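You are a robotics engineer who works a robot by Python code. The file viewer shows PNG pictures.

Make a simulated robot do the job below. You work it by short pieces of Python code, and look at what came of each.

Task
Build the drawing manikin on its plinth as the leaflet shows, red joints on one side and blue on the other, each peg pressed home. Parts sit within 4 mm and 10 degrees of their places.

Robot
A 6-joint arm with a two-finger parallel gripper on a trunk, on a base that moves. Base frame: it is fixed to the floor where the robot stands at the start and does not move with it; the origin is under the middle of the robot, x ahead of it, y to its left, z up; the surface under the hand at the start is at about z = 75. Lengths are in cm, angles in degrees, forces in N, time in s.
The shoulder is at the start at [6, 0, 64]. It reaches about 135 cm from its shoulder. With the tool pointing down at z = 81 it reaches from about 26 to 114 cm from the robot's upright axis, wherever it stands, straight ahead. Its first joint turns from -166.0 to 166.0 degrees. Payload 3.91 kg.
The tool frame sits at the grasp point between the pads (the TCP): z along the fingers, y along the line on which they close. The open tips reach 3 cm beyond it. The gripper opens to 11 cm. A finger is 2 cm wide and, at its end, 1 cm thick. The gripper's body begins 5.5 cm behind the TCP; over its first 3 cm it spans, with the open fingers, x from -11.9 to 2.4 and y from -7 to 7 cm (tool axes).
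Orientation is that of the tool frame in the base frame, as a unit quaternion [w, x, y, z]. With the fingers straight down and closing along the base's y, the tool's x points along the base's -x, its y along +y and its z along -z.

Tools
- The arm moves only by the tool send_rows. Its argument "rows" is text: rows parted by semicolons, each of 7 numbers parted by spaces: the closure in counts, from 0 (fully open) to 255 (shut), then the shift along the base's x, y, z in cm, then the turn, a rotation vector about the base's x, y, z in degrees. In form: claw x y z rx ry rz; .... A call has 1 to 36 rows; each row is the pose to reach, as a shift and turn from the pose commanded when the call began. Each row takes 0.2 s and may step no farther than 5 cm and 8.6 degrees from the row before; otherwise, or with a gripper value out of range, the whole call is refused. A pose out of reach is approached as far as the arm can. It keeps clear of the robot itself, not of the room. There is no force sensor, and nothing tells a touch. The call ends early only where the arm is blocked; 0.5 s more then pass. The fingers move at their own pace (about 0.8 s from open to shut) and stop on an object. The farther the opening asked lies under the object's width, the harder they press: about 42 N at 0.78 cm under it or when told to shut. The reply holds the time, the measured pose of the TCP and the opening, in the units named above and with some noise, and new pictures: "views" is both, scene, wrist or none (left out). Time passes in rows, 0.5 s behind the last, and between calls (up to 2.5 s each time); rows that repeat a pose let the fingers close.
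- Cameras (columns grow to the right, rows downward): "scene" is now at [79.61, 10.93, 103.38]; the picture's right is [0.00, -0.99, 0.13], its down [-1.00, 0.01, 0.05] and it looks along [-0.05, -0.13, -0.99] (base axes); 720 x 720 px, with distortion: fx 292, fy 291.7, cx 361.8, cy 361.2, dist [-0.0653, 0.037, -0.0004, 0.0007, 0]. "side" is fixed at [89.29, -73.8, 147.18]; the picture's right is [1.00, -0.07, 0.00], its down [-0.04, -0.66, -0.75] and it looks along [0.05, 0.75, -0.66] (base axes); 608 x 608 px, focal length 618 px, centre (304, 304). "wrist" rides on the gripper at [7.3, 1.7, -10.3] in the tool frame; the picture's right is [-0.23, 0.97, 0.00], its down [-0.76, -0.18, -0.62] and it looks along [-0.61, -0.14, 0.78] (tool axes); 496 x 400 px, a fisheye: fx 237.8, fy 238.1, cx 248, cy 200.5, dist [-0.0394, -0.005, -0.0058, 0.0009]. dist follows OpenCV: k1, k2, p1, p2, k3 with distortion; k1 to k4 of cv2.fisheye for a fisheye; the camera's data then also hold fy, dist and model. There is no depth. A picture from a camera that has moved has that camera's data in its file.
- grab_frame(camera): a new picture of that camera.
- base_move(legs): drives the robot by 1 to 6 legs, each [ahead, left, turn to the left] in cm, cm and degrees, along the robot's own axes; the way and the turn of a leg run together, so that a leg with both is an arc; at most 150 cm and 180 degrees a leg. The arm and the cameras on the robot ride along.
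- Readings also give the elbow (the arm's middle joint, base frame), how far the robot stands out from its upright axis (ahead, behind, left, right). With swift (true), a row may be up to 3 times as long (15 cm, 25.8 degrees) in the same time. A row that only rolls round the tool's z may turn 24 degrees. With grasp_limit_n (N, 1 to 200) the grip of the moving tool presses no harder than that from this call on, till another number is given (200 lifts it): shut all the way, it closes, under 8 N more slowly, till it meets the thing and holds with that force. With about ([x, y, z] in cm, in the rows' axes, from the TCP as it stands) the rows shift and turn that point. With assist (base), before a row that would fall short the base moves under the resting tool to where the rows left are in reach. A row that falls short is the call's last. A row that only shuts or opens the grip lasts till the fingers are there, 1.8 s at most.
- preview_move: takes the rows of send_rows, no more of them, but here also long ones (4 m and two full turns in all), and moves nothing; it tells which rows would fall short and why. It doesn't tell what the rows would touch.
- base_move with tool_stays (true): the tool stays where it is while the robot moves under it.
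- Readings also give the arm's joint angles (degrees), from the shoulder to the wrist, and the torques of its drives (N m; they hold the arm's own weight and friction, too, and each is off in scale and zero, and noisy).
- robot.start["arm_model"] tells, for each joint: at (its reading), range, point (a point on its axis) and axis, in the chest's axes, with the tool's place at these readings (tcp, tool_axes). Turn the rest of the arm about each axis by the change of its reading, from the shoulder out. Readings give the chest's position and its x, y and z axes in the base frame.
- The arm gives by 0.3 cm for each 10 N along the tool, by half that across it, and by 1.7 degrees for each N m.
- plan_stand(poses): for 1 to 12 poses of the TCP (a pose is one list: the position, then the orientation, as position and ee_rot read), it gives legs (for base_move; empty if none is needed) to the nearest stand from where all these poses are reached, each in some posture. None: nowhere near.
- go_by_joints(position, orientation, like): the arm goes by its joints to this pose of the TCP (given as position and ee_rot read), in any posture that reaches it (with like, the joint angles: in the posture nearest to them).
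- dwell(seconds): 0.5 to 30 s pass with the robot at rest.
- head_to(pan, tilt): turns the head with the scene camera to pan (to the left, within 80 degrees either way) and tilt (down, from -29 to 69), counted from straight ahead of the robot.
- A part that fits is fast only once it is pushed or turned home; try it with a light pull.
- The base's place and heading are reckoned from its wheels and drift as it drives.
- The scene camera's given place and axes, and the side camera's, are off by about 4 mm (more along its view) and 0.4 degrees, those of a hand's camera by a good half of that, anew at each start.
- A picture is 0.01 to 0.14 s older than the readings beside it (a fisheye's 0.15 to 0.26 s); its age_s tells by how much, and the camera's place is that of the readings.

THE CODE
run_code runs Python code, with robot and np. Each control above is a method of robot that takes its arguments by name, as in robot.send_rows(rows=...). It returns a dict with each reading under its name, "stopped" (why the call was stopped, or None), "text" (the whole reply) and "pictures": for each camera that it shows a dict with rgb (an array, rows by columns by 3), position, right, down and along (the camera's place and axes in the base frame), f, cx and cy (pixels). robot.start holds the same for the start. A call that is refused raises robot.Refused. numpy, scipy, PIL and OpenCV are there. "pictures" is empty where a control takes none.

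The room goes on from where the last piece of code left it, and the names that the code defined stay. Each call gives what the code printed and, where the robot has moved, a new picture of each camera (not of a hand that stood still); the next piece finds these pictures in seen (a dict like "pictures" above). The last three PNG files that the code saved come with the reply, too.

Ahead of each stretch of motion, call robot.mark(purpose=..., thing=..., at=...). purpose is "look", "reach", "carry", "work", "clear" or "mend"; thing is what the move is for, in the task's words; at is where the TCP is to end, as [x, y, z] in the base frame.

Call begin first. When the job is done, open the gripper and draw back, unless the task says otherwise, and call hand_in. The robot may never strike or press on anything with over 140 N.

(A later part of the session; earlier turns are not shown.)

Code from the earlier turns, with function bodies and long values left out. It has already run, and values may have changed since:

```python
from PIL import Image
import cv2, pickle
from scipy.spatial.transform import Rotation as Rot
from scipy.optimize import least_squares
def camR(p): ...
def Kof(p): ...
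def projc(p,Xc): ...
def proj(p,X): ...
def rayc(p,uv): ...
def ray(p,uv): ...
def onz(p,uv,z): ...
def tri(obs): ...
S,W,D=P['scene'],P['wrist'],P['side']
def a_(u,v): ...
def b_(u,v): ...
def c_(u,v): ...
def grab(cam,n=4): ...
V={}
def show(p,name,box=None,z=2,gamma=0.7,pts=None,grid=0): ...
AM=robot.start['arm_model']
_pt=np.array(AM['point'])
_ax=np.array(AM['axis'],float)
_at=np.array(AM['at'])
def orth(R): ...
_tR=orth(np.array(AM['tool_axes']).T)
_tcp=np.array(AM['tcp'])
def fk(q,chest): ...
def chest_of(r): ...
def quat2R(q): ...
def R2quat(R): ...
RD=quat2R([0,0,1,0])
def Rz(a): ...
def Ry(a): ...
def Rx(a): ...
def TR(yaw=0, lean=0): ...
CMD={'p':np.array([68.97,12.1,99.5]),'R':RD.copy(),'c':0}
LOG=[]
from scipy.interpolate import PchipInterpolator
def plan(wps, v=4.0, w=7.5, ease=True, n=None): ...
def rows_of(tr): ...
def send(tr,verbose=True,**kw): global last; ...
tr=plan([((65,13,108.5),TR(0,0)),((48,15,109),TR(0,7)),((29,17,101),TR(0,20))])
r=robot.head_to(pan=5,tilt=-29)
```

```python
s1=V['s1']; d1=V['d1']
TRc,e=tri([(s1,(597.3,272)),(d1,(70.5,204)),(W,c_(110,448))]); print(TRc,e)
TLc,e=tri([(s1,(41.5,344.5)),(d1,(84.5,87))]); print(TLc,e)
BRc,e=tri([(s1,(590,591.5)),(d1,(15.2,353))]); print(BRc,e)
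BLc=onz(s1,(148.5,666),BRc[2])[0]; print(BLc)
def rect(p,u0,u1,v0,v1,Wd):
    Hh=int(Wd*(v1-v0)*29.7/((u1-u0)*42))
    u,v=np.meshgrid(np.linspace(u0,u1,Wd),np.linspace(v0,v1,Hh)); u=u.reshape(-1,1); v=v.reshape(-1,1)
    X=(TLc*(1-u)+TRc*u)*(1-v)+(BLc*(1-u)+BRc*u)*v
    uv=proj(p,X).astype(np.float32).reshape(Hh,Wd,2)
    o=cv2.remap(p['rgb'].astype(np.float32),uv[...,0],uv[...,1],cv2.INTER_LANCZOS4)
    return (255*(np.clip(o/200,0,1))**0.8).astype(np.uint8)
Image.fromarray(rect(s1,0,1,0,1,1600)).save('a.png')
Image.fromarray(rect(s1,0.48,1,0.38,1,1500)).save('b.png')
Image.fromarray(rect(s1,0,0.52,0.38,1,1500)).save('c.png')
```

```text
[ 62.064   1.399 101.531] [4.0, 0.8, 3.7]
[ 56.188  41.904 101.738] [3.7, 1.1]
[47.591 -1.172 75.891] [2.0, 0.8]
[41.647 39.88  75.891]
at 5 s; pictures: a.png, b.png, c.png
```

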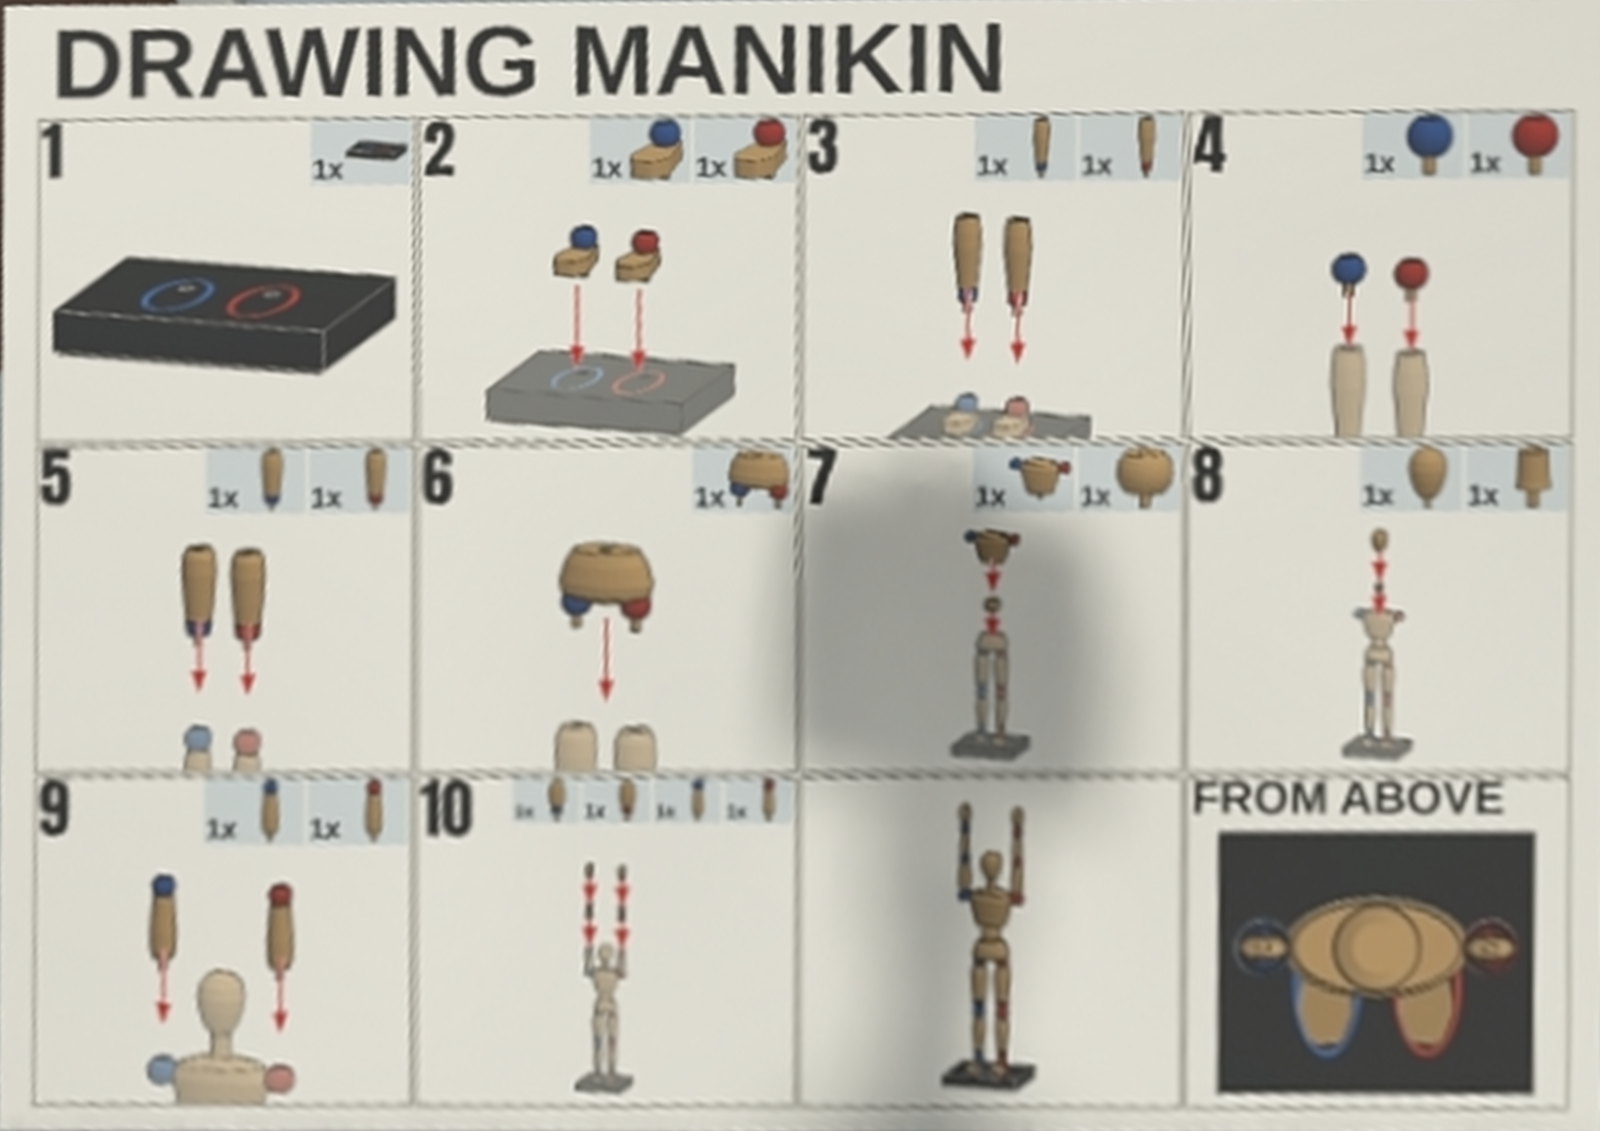

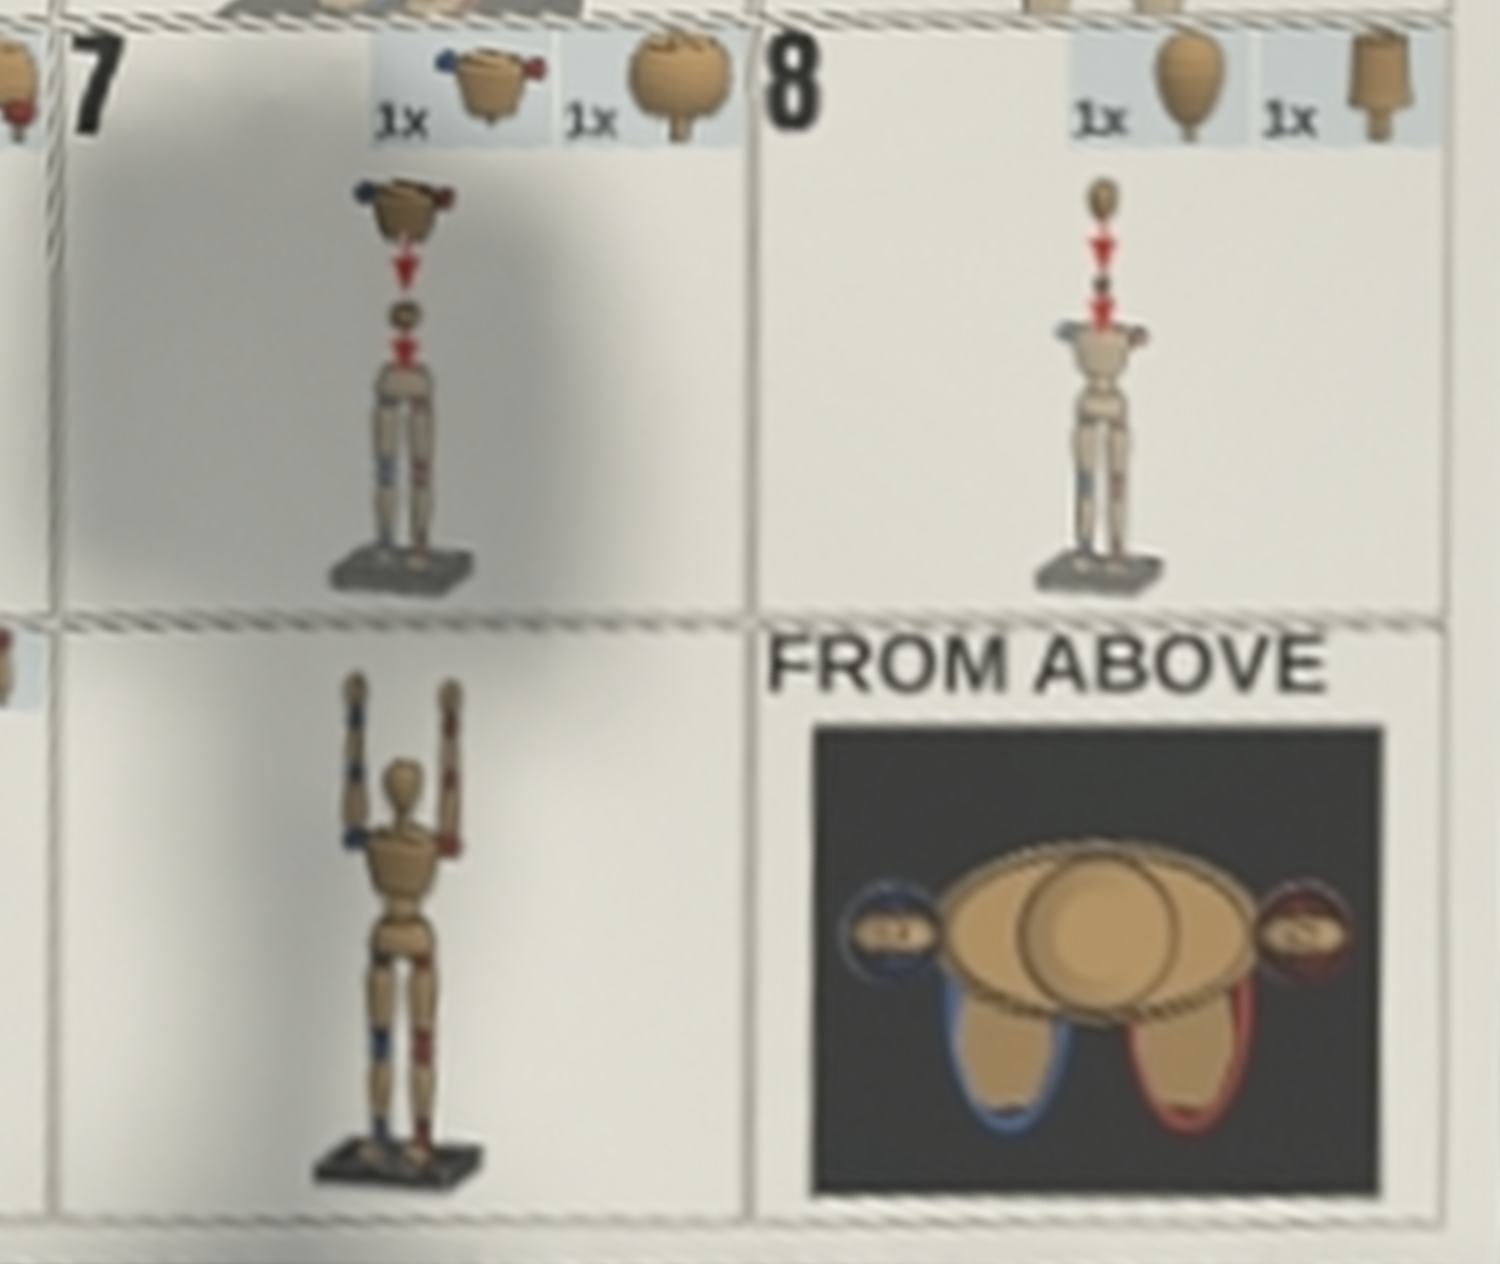

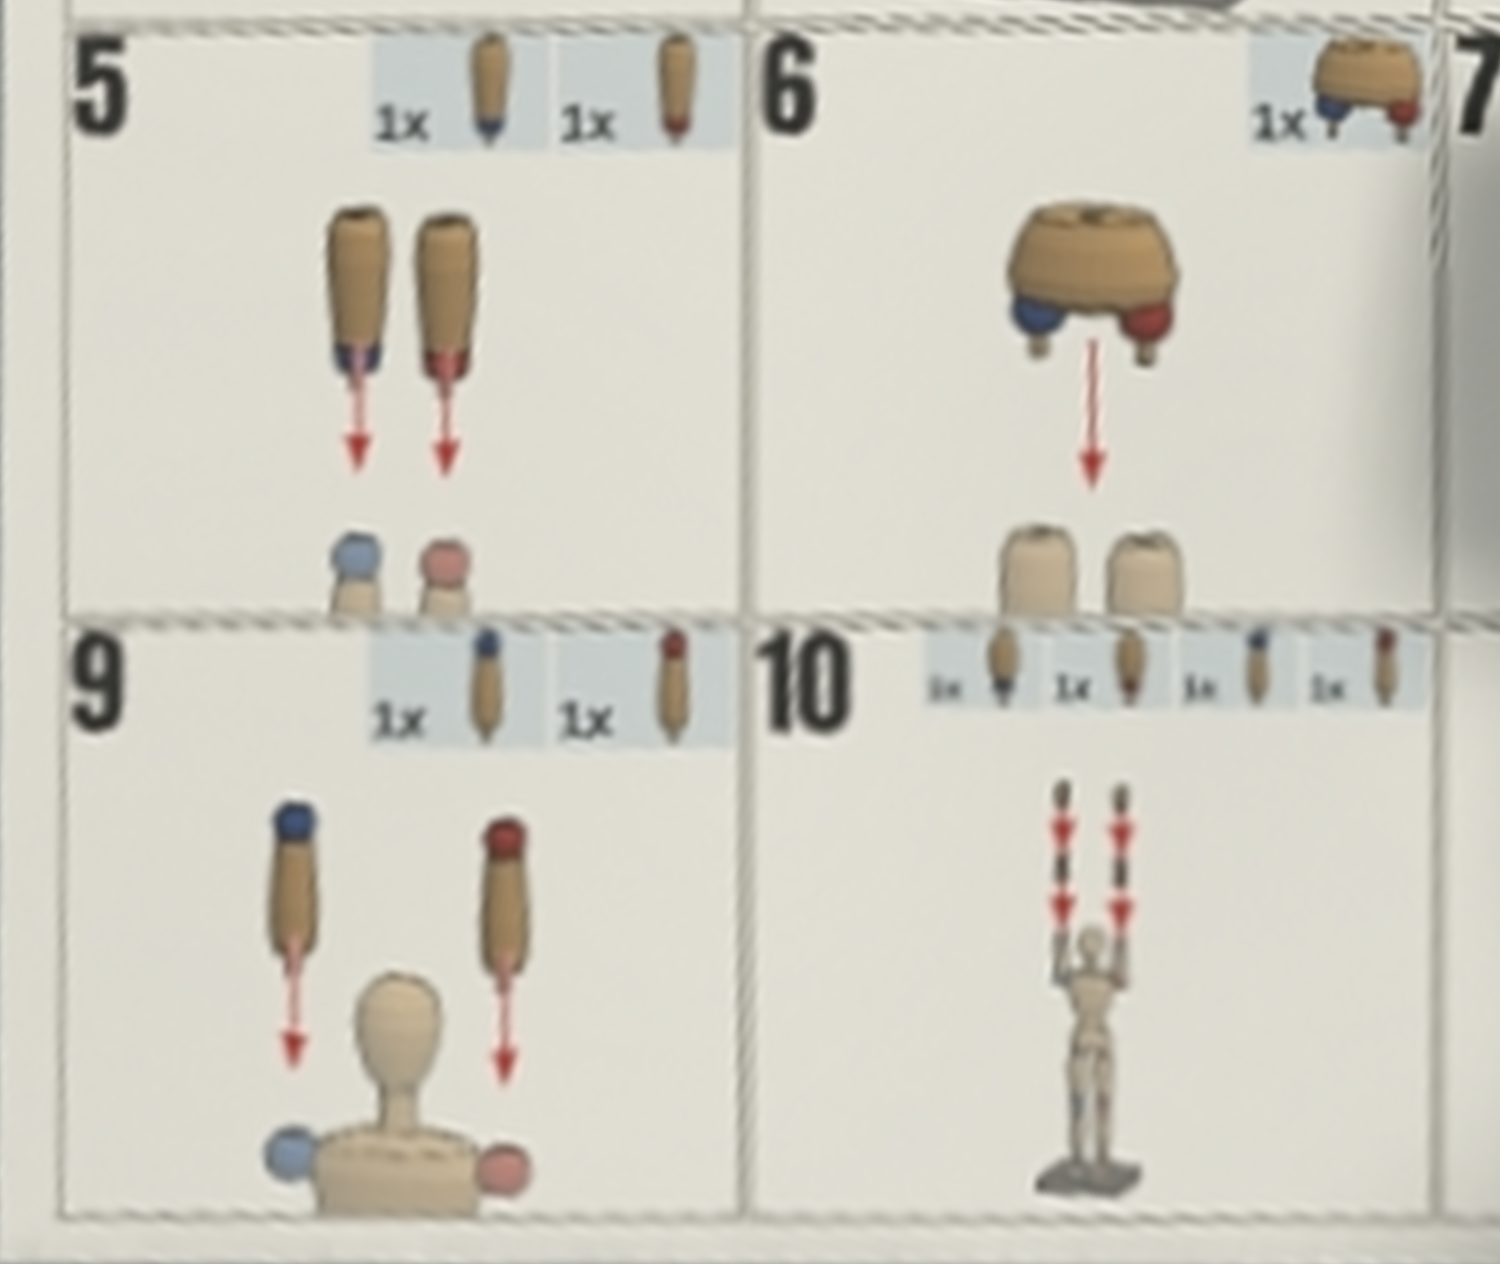

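```python
ch0=chest_of(robot.start); q0=np.array(robot.start['joint angles'])
tcp0,R0,T0=fk(q0,ch0); off0=np.array(robot.start['position'])-tcp0
Wc=T0[4][0]@_pt[5]+T0[4][1]+off0; Fa=T0[4][0]@_pt[4]+T0[4][1]+off0
ax=(Fa-Wc)/np.linalg.norm(Fa-Wc)
for uv in [(2,67),(20,68),(45,69),(54,69),(60,65),(70,60)]:
    d=ray(D,uv)[0]; n=np.cross(d,ax); n/=np.linalg.norm(n)
    t=np.linalg.lstsq(np.c_[d,-ax],Wc-D['position'],rcond=None)[0]
    print('forearm r',round(abs(n@(Wc-D['position'])),2),'at',round(t[1],1))
def ony(p,uv,y):
    d=ray(p,uv); t=(y-p['position'][1])/d[:,1]; return p['position']+d*t[:,None]
t0=np.array(robot.start['position'])
print('wrist cam',ony(D,[(51,101),(61,112),(66,88),(60,86)],13.7)-t0)
print('scene cam',ony(D,[(181,154),(206,155),(208,112),(177,93)],9.3)-t0)
print('gusset',tri([(S,(341,499)),(D,b_(517,895)),(W,c_(672,190))]), tri([(D,b_(512,585)),(W,c_(1143,80))]))
w1=V['w1']
print('under table',onz(w1,[(330,8),(230,35),(122,88),(100,130)],0),onz(w1,[(330,8),(230,35),(122,88)],10))
print('table edge',onz(w1,[(56,196),(250,97),(451,65)],75), onz(s1,[(135,719),(400,650),(719,624)],75))
show(w1,'a.png',(20,0,480,260),3.2,0.6,grid=40)
```

```text
forearm r 3.97 at 13.0
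forearm r 4.02 at 10.8
forearm r 4.04 at 7.8
forearm r 4.01 at 6.7
forearm r 3.49 at 6.0
forearm r 2.83 at 4.7
wrist cam [[-9.815  1.6   11.584]
 [-8.839  1.6    9.921]
 [-7.267  1.6   13.396]
 [-8.017  1.6   13.702]]
scene cam [[ 8.034 -2.8    4.981]
 [11.618 -2.8    4.694]
 [12.571 -2.8   11.222]
 [ 8.67  -2.8   14.034]]
gusset (array([64.123,  9.709, 75.712]), [5.1, 1.6, 2.6]) (array([60.263, 34.557, 75.757]), [0.5, 0.6])
under table [[ 43.719  59.531   0.   ]
 [ 51.724  11.687   0.   ]
 [ 59.028 -50.077   0.   ]
 [ 78.453 -81.305   0.   ]] [[ 41.392  55.749  10.   ]
 [ 48.658  12.321  10.   ]
 [ 55.288 -43.743  10.   ]]
table edge [[ 49.822 -45.249  75.   ]
 [ 40.476  16.772  75.   ]
 [ 34.851  59.747  75.   ]] [[ 39.115  39.531  75.   ]
 [ 42.97   17.132  75.   ]
 [ 46.449 -10.667  75.   ]]
at 5 s; pictures: a.png
```

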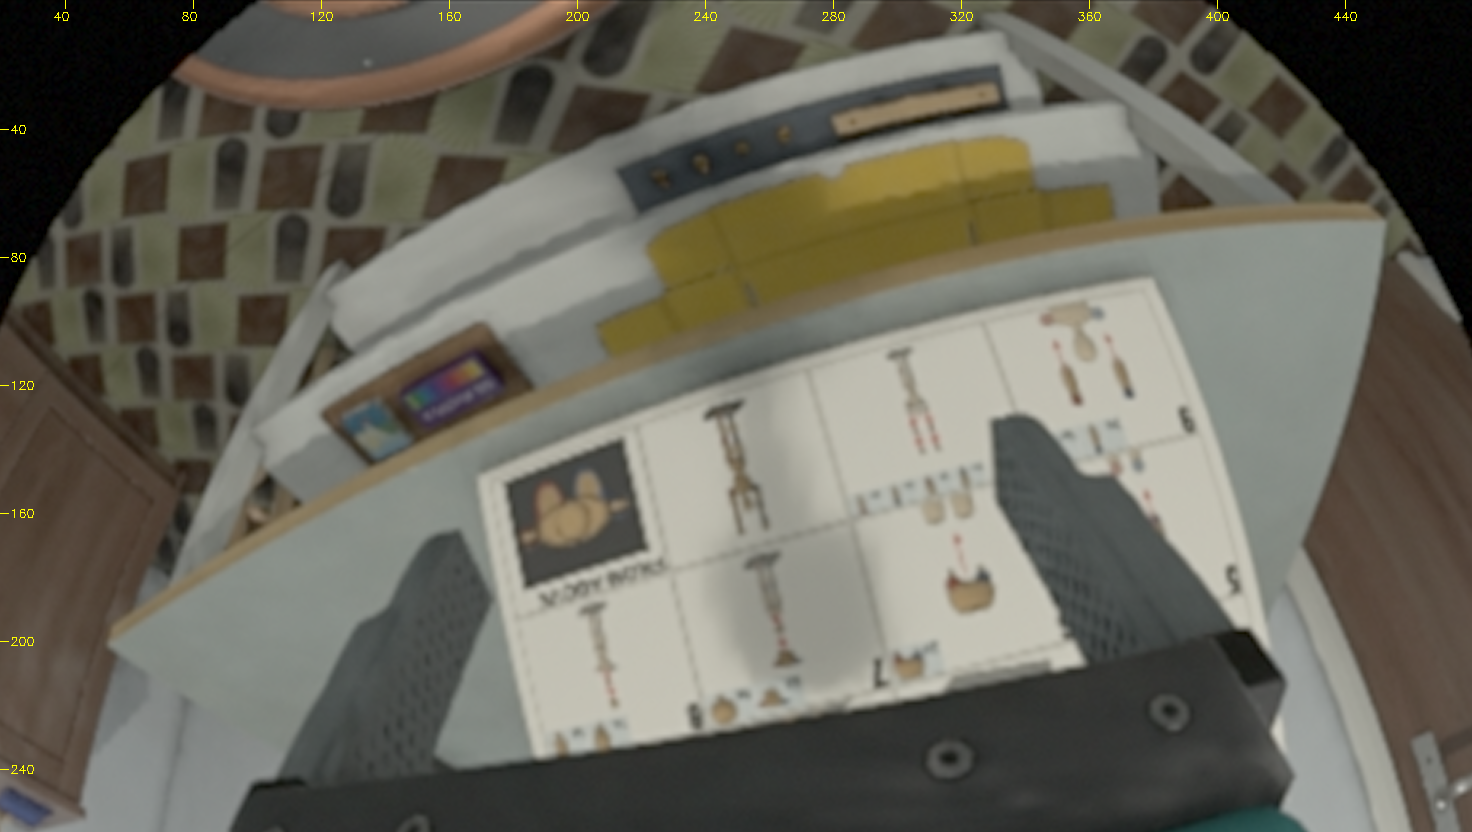

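```python
def chest_at(x,y,h): return (np.array([x+6*np.cos(np.radians(h)),y+6*np.sin(np.radians(h)),63.95]),Rz(h))
def ik(p,R,chest,qi=None):
    cp,cR=chest; w=cR.T@(p-R[:,2]*20.5-cp); az=np.degrees(np.arctan2(w[1],w[0]))
    xa=cR.T@(-R[:,0]); yaw=np.degrees(np.arctan2(xa[1],xa[0]))
    j7=(az-yaw+180)%360-180
    x0=np.array([-az,10,90,0,75,j7]) if qi is None else np.array(qi)[[0,1,3,4,5,6]]
    def f(x):
        q=np.insert(x,2,0); a,b,_=fk(q,chest); return np.r_[a-p,20*Rot.from_matrix(b@R.T).as_rotvec()]
    s=least_squares(f,x0,method='lm',xtol=1e-6); return np.insert(s.x,2,0),np.linalg.norm(s.fun)
def leafpts():
    o=[]
    for u in np.linspace(0,1,60):
        for v in np.r_[0,0.02,0.05,np.linspace(0.1,1,16)]:
            o.append((TLc*(1-u)+TRc*u)*(1-v)+(BLc*(1-u)+BRc*u)*v+np.array([0.3,0,0]))
    for g,u in (((64.1,9.7,75.7),0.81),((60.3,34.6,75.7),0.2)):
        top=(TLc*(1-u)+TRc*u)*0.85+(BLc*(1-u)+BRc*u)*0.15
        for a in np.linspace(0,1,40): o.append(np.array(g)*(1-a)+top*a)
    return np.array(o)
LP=leafpts()
PT={'bluehand':(71.2,0,80.2,.9),'blueknee':(70.9,5.9,78.0,1),'redfoot':(70.6,11.8,78.55,.9),'neck':(70.3,17.7,78.2,.7),'redhand':(70,23.6,80.2,.9),'bluefoot':(69.75,29.6,78.55,.9),'redknee':(69.4,35.6,78,1),
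'redshin':(77.1,.2,82.8,1.1),'blueupper':(76.8,6.1,82.2,1),'redfore':(76.5,12.1,81,.8),'head':(76.2,18,80.8,1.7),'redupper':(76,24,82.2,1),'waist':(75.7,30,79,1.6),'bluefore':(75.4,36,81,.8),
'redthigh':(84.5,.6,83,1.3),'pelvis':(84.1,8.6,80.7,1.9),'chest':(83.5,20.8,82.5,1.9),'blueshin':(83.1,30.3,82.8,1.1),'bluethigh':(82.8,36.3,83,1.3)}
def partpts(names):
    o=[]
    for n in names:
        x,y,z,r=PT[n]; ys={'pelvis':[-1.2,1.2],'chest':[-3.5,-1.5,0,1.5,3.5]}.get(n,[0])
        for dy in ys:
            for a in np.arange(8)*np.pi/4:
                for zz in np.arange(z,76.3,-1.0): o.append((x+r*np.cos(a),y+dy+r*np.sin(a),zz))
    return np.array(o)
def dseg(X,a,b):
    t=np.clip((X-a)@(b-a)/((b-a)@(b-a)),0,1); return np.linalg.norm(X-a-t[:,None]*(b-a),axis=1)
def dbox(Xl,lo,hi): return np.linalg.norm(np.maximum(np.maximum(np.array(lo)-Xl,Xl-np.array(hi)),0),axis=1)
def clear_hand(p,R,X,op=3.5,tilt=20):
    Xl=(X-p)@R; t=np.radians(tilt)
    al=np.array([np.sin(t),0,np.cos(t)]); dn=np.array([np.cos(t),0,-np.sin(t)]); Y=Xl-np.array([-8.6,0,-12.6]); Yl=np.c_[Y@dn,Y[:,1],Y@al]
    return dict(body=dbox(Xl,(-2.4,-7,-11),(2.4,7,-5.5)).min(),neck=dseg(Xl,np.array([0,0,-12.]),np.array([0,0,-20.5])).min()-3.6,
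      wcam=dbox(Xl,(2,0,-14),(9.8,3.4,-9.6)).min(),scam=dbox(Yl,(-4.3,-3.2,0),(-0.3,3.2,8.8)).min(),brk=dbox(Xl,(-10,-1.5,-14.2),(0,1.5,-11)).min(),
      fing=min(dbox(Xl,(-1,op/2,-5.5),(1,op/2+1.3,3)).min(),dbox(Xl,(-1,-op/2-1.3,-5.5),(1,-op/2,3)).min()))
def clear_arm(q,chest,X):
    a,b,T=fk(q,chest); Wc=T[4][0]@_pt[5]+T[4][1]; Fa=T[4][0]@_pt[4]+T[4][1]; u=(Fa-Wc)/np.linalg.norm(Fa-Wc); j=T[4][0]@_ax[5]
    return dict(fore=dseg(X,Wc+u*6,Wc+u*52).min()-4.05,wrist=dseg(X,Wc-j*2.5,Wc+j*2.5).min()-4.3)
tipz={'bluehand':78.2,'blueknee':76.7,'redfoot':77.2,'neck':76.8,'redhand':78.2,'bluefoot':77.2,'redknee':76.7,'blueupper':79.5,'redfore':79,'head':78,'waist':77}
for st in [(16,-15,8),(17,-22,15),(18,-30,25),(19,-38,35)]:
    ch=chest_at(*st); print(st)
    for n in tipz:
        out=[]
        for yaw,lean in [(90,0),(90,20),(135,15),(135,25),(165,20),(0,-10)]:
            R=TR(yaw,lean); g=np.array([PT[n][0],PT[n][1],tipz[n]+0.7]); p=g-R[:,2]*2.3
            q,e=ik(p,R,ch); c=clear_arm(q,ch,LP); out.append('%5.1f'%min(c.values()))
        print('  %-10s'%n,*out)
    R=TR(98,0); print('  top',ik(np.array([88,-36,124.]),R,ch),'bottom',ik(np.array([87.5,-32,80.]),R,ch))
```

```text
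(16, -15, 8)
  bluehand     1.4   6.6   5.4   7.6   5.3   3.2
  blueknee    -0.6   1.5   1.5   3.4   2.3   1.1
  redfoot      0.1  -1.5   1.2   1.5   2.6   1.7
  neck         0.2  -1.4   1.3   1.5   2.6   1.8
  redhand      1.5  -0.1   2.5   2.7   3.7   3.0
  bluefoot     1.2  -0.3   2.2   2.4   3.4   2.7
  redknee      1.1  -0.3   2.2   2.4   3.3   2.6
  blueupper    4.0   4.8   5.7   7.0   6.4   5.4
  redfore      4.0   2.6   4.9   5.2   5.9   5.3
  head         3.6   2.2   4.6   4.7   5.6   5.0
  waist        3.6   2.3   4.5   4.6   5.4   4.8
  top (array([  26.06 ,   16.117,    0.   ,   52.074,   -0.124,  111.962, -116.105]), np.float64(2.8641684305315163e-13)) bottom (array([  23.065,   12.488,    0.   ,  104.366,   -0.116,   63.305, -113.017]), np.float64(8.861271557830019e-12))
(17, -22, 15)
  bluehand     2.0   6.8   6.2   8.7   6.2   3.9
  blueknee    -0.5   2.2   2.2   4.4   2.9   1.3
  redfoot      0.2  -1.2   1.3   2.0   2.7   1.9
  neck         0.3  -1.3   1.4   1.6   2.7   1.9
  redhand      1.6   0.0   2.6   2.7   3.8   3.1
  bluefoot     1.2  -0.2   2.3   2.5   3.4   2.7
  redknee      1.1  -0.2   2.2   2.3   3.1   2.5
  blueupper    4.1   5.7   6.4   8.0   7.0   5.6
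  redfore      4.1   3.0   5.0   5.7   5.9   5.4
  head         3.7   2.3   4.6   4.7   5.6   5.0
  waist        3.5   2.4   4.4   4.5   5.2   4.7
  top (array([  28.164,   12.998,    0.   ,   56.404,   -0.129,  110.747, -111.208]), np.float64(1.431400483669338e-13)) bottom (array([  24.957,   10.494,    0.   ,  106.99 ,   -0.123,   62.671, -107.905]), np.float64(1.027132403615032e-11))
(18, -30, 25)
  bluehand     2.5   6.6   7.1   9.8   7.3   4.7
  blueknee    -0.3   2.9   3.0   5.5   3.7   1.6
  redfoot      0.4  -0.7   1.5   2.7   2.7   1.9
  neck         0.4  -1.1   1.5   1.7   2.7   2.0
  redhand      1.6   0.1   2.6   2.8   3.7   3.0
  bluefoot     1.2  -0.2   2.2   2.4   3.2   2.5
  redknee      0.9  -0.3   2.0   2.1   2.7   2.2
  blueupper    4.4   6.5   7.2   9.1   7.8   6.1
  redfore      4.1   3.6   5.3   6.4   6.1   5.4
  head         3.7   2.4   4.6   4.8   5.4   4.9
  waist        3.3   2.3   4.2   4.3   4.7   4.3
  top (array([  32.248,   10.759,    0.   ,   59.379,   -0.14 ,  110.003, -105.295]), np.float64(4.086200167686472e-14)) bottom (array([  28.863,    9.125,    0.   ,  108.741,   -0.136,   62.282, -101.804]), np.float64(1.4561813880461557e-11))
(19, -38, 35)
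  bluehand     3.0   6.4   7.9  10.8   8.2   5.3
  blueknee    -0.1   3.5   3.8   6.5   4.5   2.1
  redfoot      0.4  -0.2   1.8   3.4   2.9   2.0
  neck         0.4  -1.0   1.5   1.7   2.6   1.9
  redhand      1.5   0.2   2.5   2.6   3.4   2.8
  bluefoot     0.9  -0.2   2.0   2.1   2.7   2.2
  redknee      0.5  -0.4   1.5   1.7   2.0   1.5
  blueupper    4.8   7.3   8.1  10.2   8.6   6.7
  redfore      4.1   4.2   5.7   7.2   6.5   5.3
  head         3.6   2.4   4.5   5.0   5.1   4.7
  waist        2.8   2.1   3.7   3.8   3.9   3.6
  top (array([ 35.98 ,   9.585,   0.   ,  60.892,  -0.15 , 109.655, -99.029]), np.float64(5.417898065564197e-14)) bottom (array([ 32.492,   8.582,   0.   , 109.419,  -0.147,  62.138, -95.428]), np.float64(1.4274226280593658e-11))
at 5 s; pictures: none, as the robot has not moved
```

```python
robot.mark(purpose='reach',thing='red foot',at=[48.6,-10.5,101])
rb0=last
r=robot.base_move(legs=[[19.5,-27.5,0]]); print(r['text'])
V['s2']=grab('scene',6); V['w2']=grab('wrist',6); V['d2']=grab('side',4); rb1=r
for k in ('s2','w2','d2'): print(V[k]['position'],V[k]['along'],V[k]['right'])
```

```text
clock: 7.5
position: [47.98, -10.03, 101.19]
ee_rot: [0.176, -0.002, 0.984, -0.001]
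opening: 10.97
joint angles: [-47.2, -36.2, 0.0, 124.8, -15.0, 77.9, 48.4]
joint torques: [-1.19, 12.4, -0.03, -20.8, -0.42, -0.57, 0.45]
elbow: [3.95, -50.19, 114.38]
robot x, y, heading: [19.28, -27.22, 0.2]
stands out: [41.6, 30.5, 30.5, 32.7]
chest position: [25.23, -27.24, 64.02]
chest axes: [[1.0, 0.0022, -0.0002], [-0.0022, 1.0, 0.0004], [0.0002, -0.0004, 1.0]]
head pan, tilt: [5.0, -28.5]
[ 60.    -9.39 112.19] [ 0.749  0.079 -0.658] [ 0.035 -0.996 -0.08 ]
[ 37.69  -8.41 108.35] [ 0.839 -0.139 -0.527] [0.209 0.975 0.075]
[ 89.29 -73.8  147.18] [ 0.051  0.752 -0.658] [ 0.998 -0.068  0.   ]
at 7 s; pictures: scene, wrist, side
```

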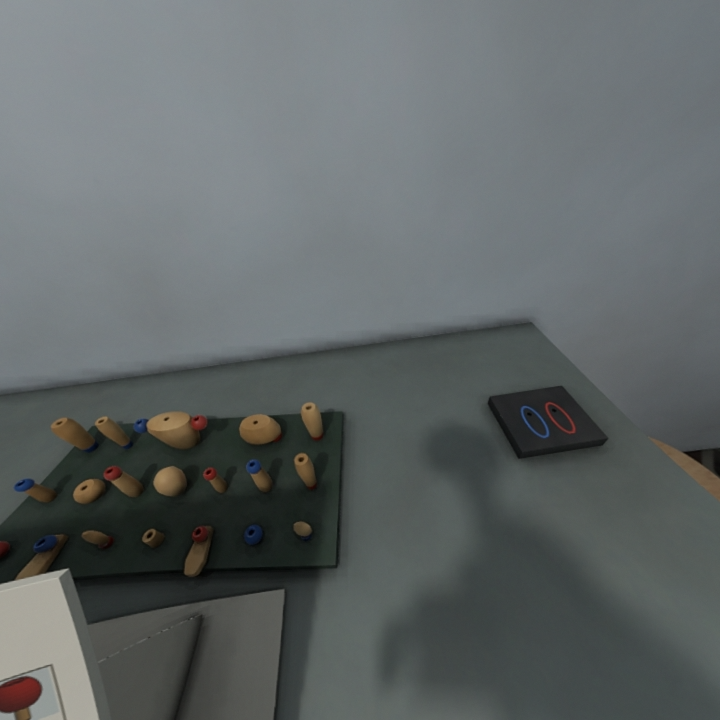

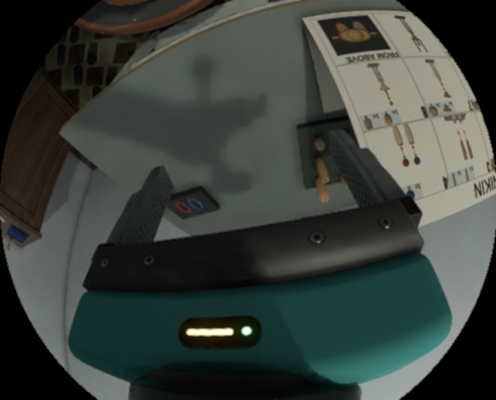

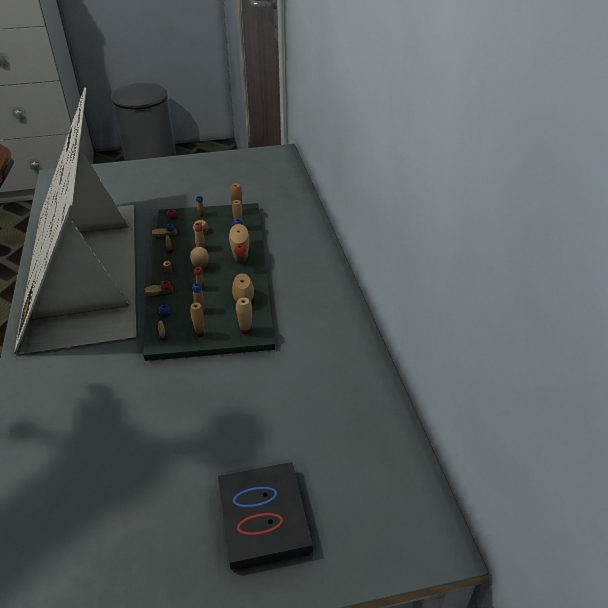

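```python
CMD['p']=np.array([48.2,-10.2,101.0]); CMD['R']=Rz(-0.13)@TR(0,20)
CH=chest_of(rb1)
robot.mark(purpose='reach',thing='red foot',at=[72,11.8,88])
r=robot.head_to(pan=0,tilt=20); print(r['head pan, tilt'],r['position'])
def check(tr,X,op=None,show_=True,tilt=20):
    q=np.array(last['joint angles']); worst={}; qs=[]
    for p,R,c in tr:
        q,e=ik(p,R,CH,q); qs.append(q); d={**clear_arm(q,CH,X),**clear_hand(p,R,X,11*(1-c/255) if op is None else op,tilt)}
        if e>0.01: print('ik fail',p)
        for k,v in d.items(): worst[k]=min(worst.get(k,99),round(float(v),1))
    qs=np.array(qs)
    if show_: print('rows',len(tr),worst,'q end',qs[-1].round(0),'j6 max',qs[:,5].max().round(0),'j7',qs[:,6].min().round(0),qs[:,6].max().round(0))
    return worst
last=r
tr=plan([((67,-9,99),TR(1,5),100),((73.5,3,94),TR(2,-5),160),((72,11.8,88),TR(2.7,-10),175)])
check(tr,LP); check(tr,partpts(PT))
r=send(tr)
def snap(name,cams='swd',n=5):
    for c in cams:
        p=grab({'s':'scene','w':'wrist','d':'side'}[c],n+3 if c=='w' else n); p['tcp']=np.array(last['position']); p['R']=quat2R(last['ee_rot']); p['cmd']=dict(CMD); p['open']=last['opening']; V[c+name]=p
snap('3')
show(V['s3'],'a.png',None,2,0.65)
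show(V['w3'],'b.png',(60,20,460,260),3.6,0.65)
```

```text
[0.1, 19.9] [48.0, -10.16, 101.19]
rows 13 {'fore': 7.7, 'wrist': 10.8, 'body': 4.8, 'neck': 9.2, 'wcam': 3.3, 'scam': 9.3, 'brk': 11.8, 'fing': 5.1} q end [-38.   6.   0. 104.   6.  78.  33.] j6 max 80.0 j7 23.0 43.0
rows 13 {'fore': 24.5, 'wrist': 21.6, 'body': 10.8, 'neck': 14.8, 'wcam': 17.0, 'scam': 6.7, 'brk': 14.7, 'fing': 4.7} q end [-38.   6.   0. 104.   6.  78.  33.] j6 max 80.0 j7 23.0 43.0
t 12.8 pos [71.75, 11.86, 88.21] err [-0.25  0.06  0.21] rot err [-0.199  0.094  0.308] open 3.49 tq [-0.54, -28.8, -0.18, -20.54, -0.04, 0.17, 0.34] stopped None
at 13 s; pictures: scene, wrist, side, a.png, b.png
```

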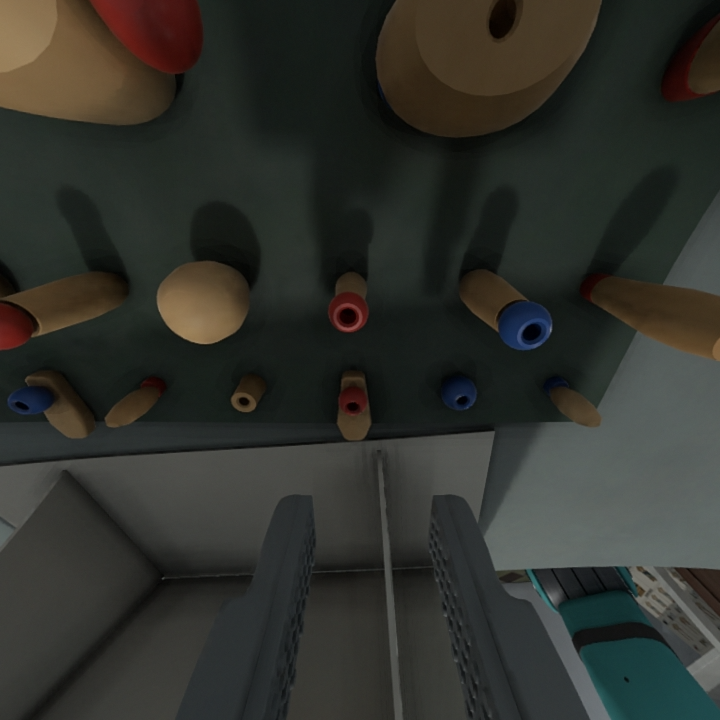

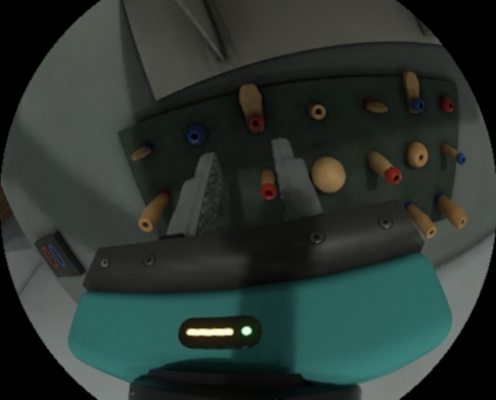

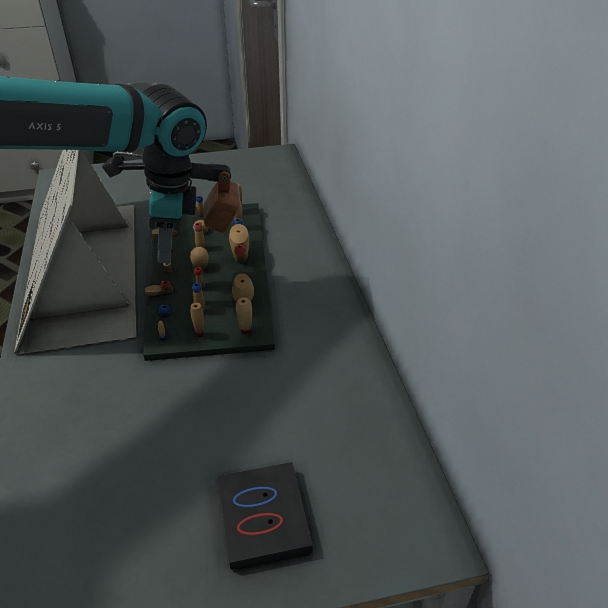

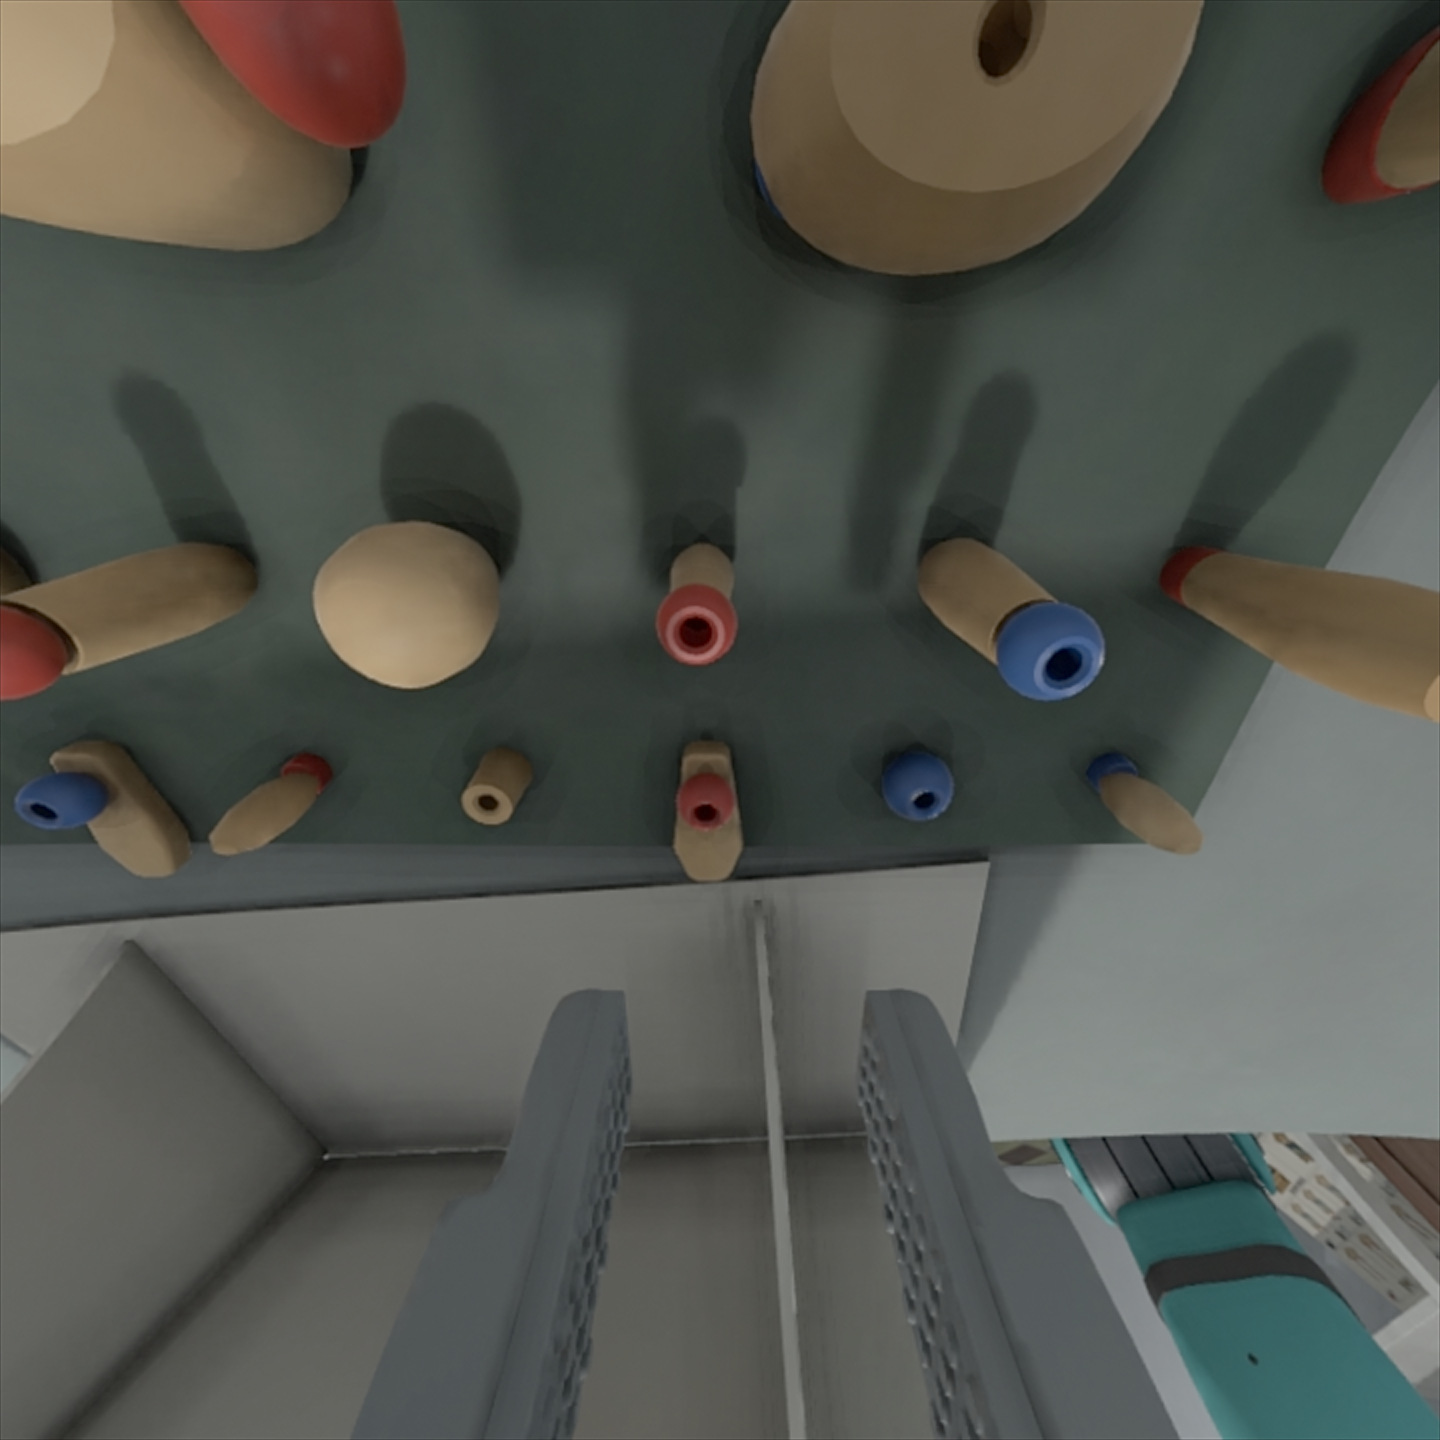

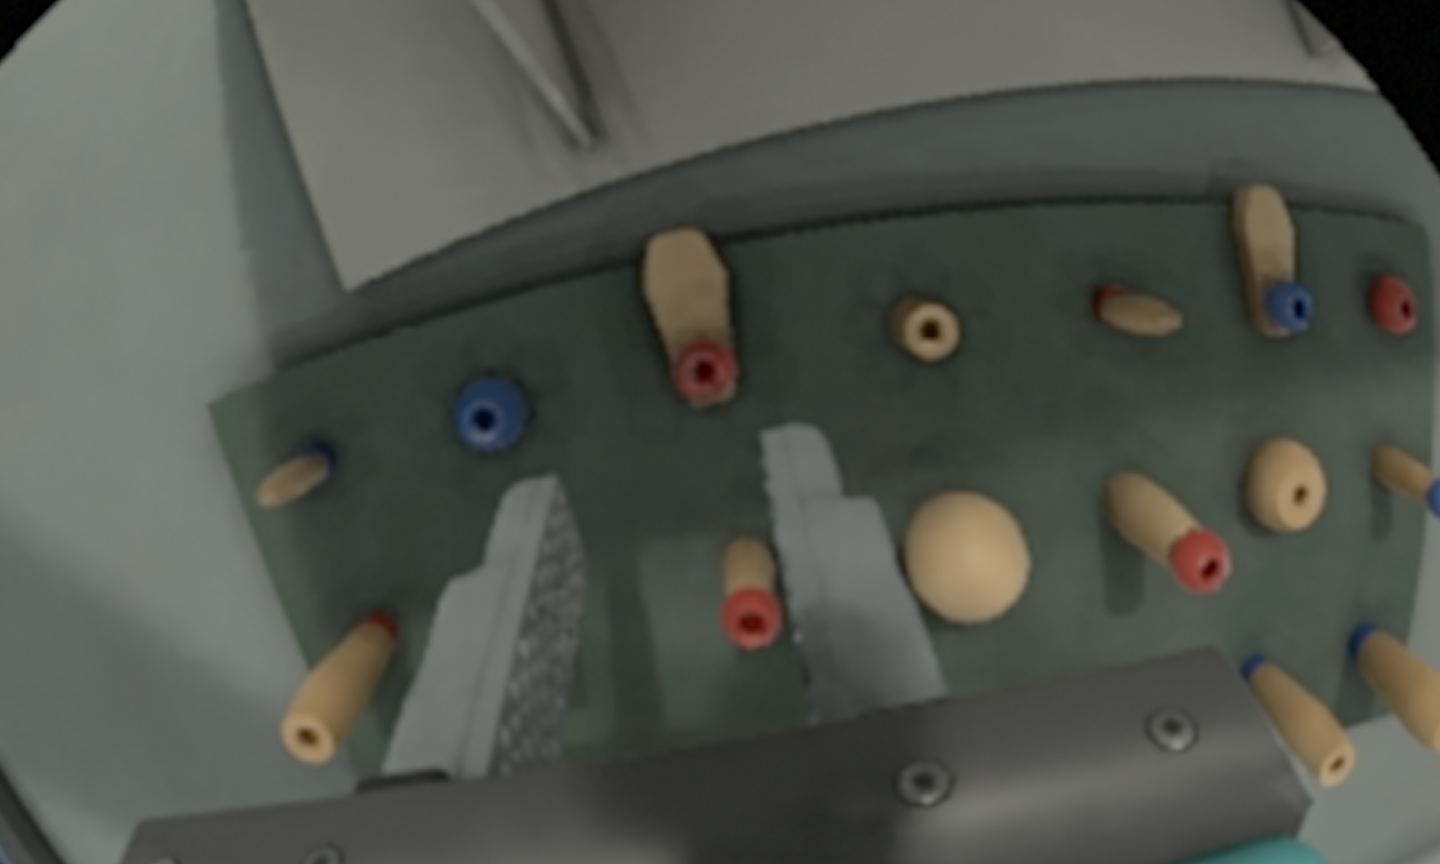

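```python
LM={'redthigh':(84.5,.6,83),'pelvis':(84.1,8.6,80.7),'chest':(83.5,20.8,82.5),'redsh':(83.8,16.6,82),'bluesh':(83.3,25,82),'blueshin':(83.1,30.3,82.8),'bluethigh':(82.8,36.3,83),
'redshin':(77.1,.2,82.8),'blueupper':(76.8,6.1,82.2),'redfore':(76.5,12.1,81),'redupper':(76,24,82.2),'waist':(75.7,30,79),'bluefore':(75.4,36,81),
'blueknee':(70.9,5.9,78),'redfoot':(70.6,11.8,78.55),'neck':(70.3,17.7,78.2),'bluefoot':(69.75,29.6,78.55),'redknee':(69.4,35.6,78),'hb':(87.3,-30,77),'hr':(87.8,-33.8,77)}
LM={k:np.array(v,float) for k,v in LM.items()}
from scipy import ndimage as ndi
def darkblob(p,uv,rpx,search=5):
    g=p['rgb'].max(2).astype(np.float32); H,Wd=g.shape; u,v=uv
    if not(3<u<Wd-4 and 3<v<H-4): return None
    m=int(search+3*rpx+4); x0,y0=int(round(u))-m,int(round(v))-m; z=4
    M=np.array([[1/z,0,x0],[0,1/z,y0]]); c=cv2.warpAffine(g,M,(2*m*z,2*m*z),flags=cv2.INTER_CUBIC|cv2.WARP_INVERSE_MAP,borderMode=cv2.BORDER_REPLICATE)
    k=int(rpx*z*1.5+3)*2+1; cl=cv2.morphologyEx(c,cv2.MORPH_CLOSE,cv2.getStructuringElement(cv2.MORPH_ELLIPSE,(k,k)))
    bh=(cl-c); sm=ndi.gaussian_filter(bh,rpx*z*0.5)
    yy,xx=np.mgrid[:c.shape[0],:c.shape[1]]; dd=np.hypot(xx/z+x0-u,yy/z+y0-v); sm=sm*(dd<search)
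    iy,ix=np.unravel_index(sm.argmax(),sm.shape); near=np.hypot(xx-ix,yy-iy)<rpx*z*2.2+4
    pk=bh[np.hypot(xx-ix,yy-iy)<rpx*z*0.7+1].max()
    lab,n=ndi.label((bh>0.45*pk)&near); l=lab[iy,ix]
    if l==0 or pk<8: return None
    w=np.clip(bh/pk-0.3,0,0.3)*ndi.binary_dilation(lab==l,iterations=3)
    return np.array([(w*xx).sum()/w.sum()/z+x0,(w*yy).sum()/w.sum()/z+y0])
def sheet(items,name,cols=12,sz=120):
    tiles=[]
    for p,uv,rad,lab,pts in items:
        x0,y0=int(round(uv[0]-rad)),int(round(uv[1]-rad)); rad=int(rad)
        o=show(p,None,(x0,y0,x0+2*rad,y0+2*rad),sz/(2*rad),0.6,pts=pts); o=cv2.resize(o,(sz,sz))
        cv2.putText(o,lab,(2,11),0,0.38,(255,255,0),1); tiles.append(o)
    while len(tiles)%cols: tiles.append(np.zeros((sz,sz,3),np.uint8))
    Image.fromarray(np.vstack([np.hstack(tiles[i:i+cols]) for i in range(0,len(tiles),cols)])).save(name)
OBS={}; items=[]
for vn in ['s0','w0','d0','s2','s3','w3','s1']:
    p=V[vn]
    for k,X in LM.items():
        if vn=='s1' and k not in('hb','hr'): continue
        Xc=(X-p['position'])@camR(p)
        if Xc[2]<1: continue
        uv=proj(p,X)[0]; rpx=0.27*p['f']/(Xc[2] if vn[0]!='w' else np.linalg.norm(Xc))
        c=darkblob(p,uv,rpx,search={'s0':11,'s3':22,'d0':4}.get(vn,7))
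        if c is None: continue
        OBS[vn,k]=c; items.append((p,c,max(9,rpx*4),vn+' '+k,[c]))
sheet(items,'a.png',12,125)
```

```text
at 13 s; pictures: a.png
```

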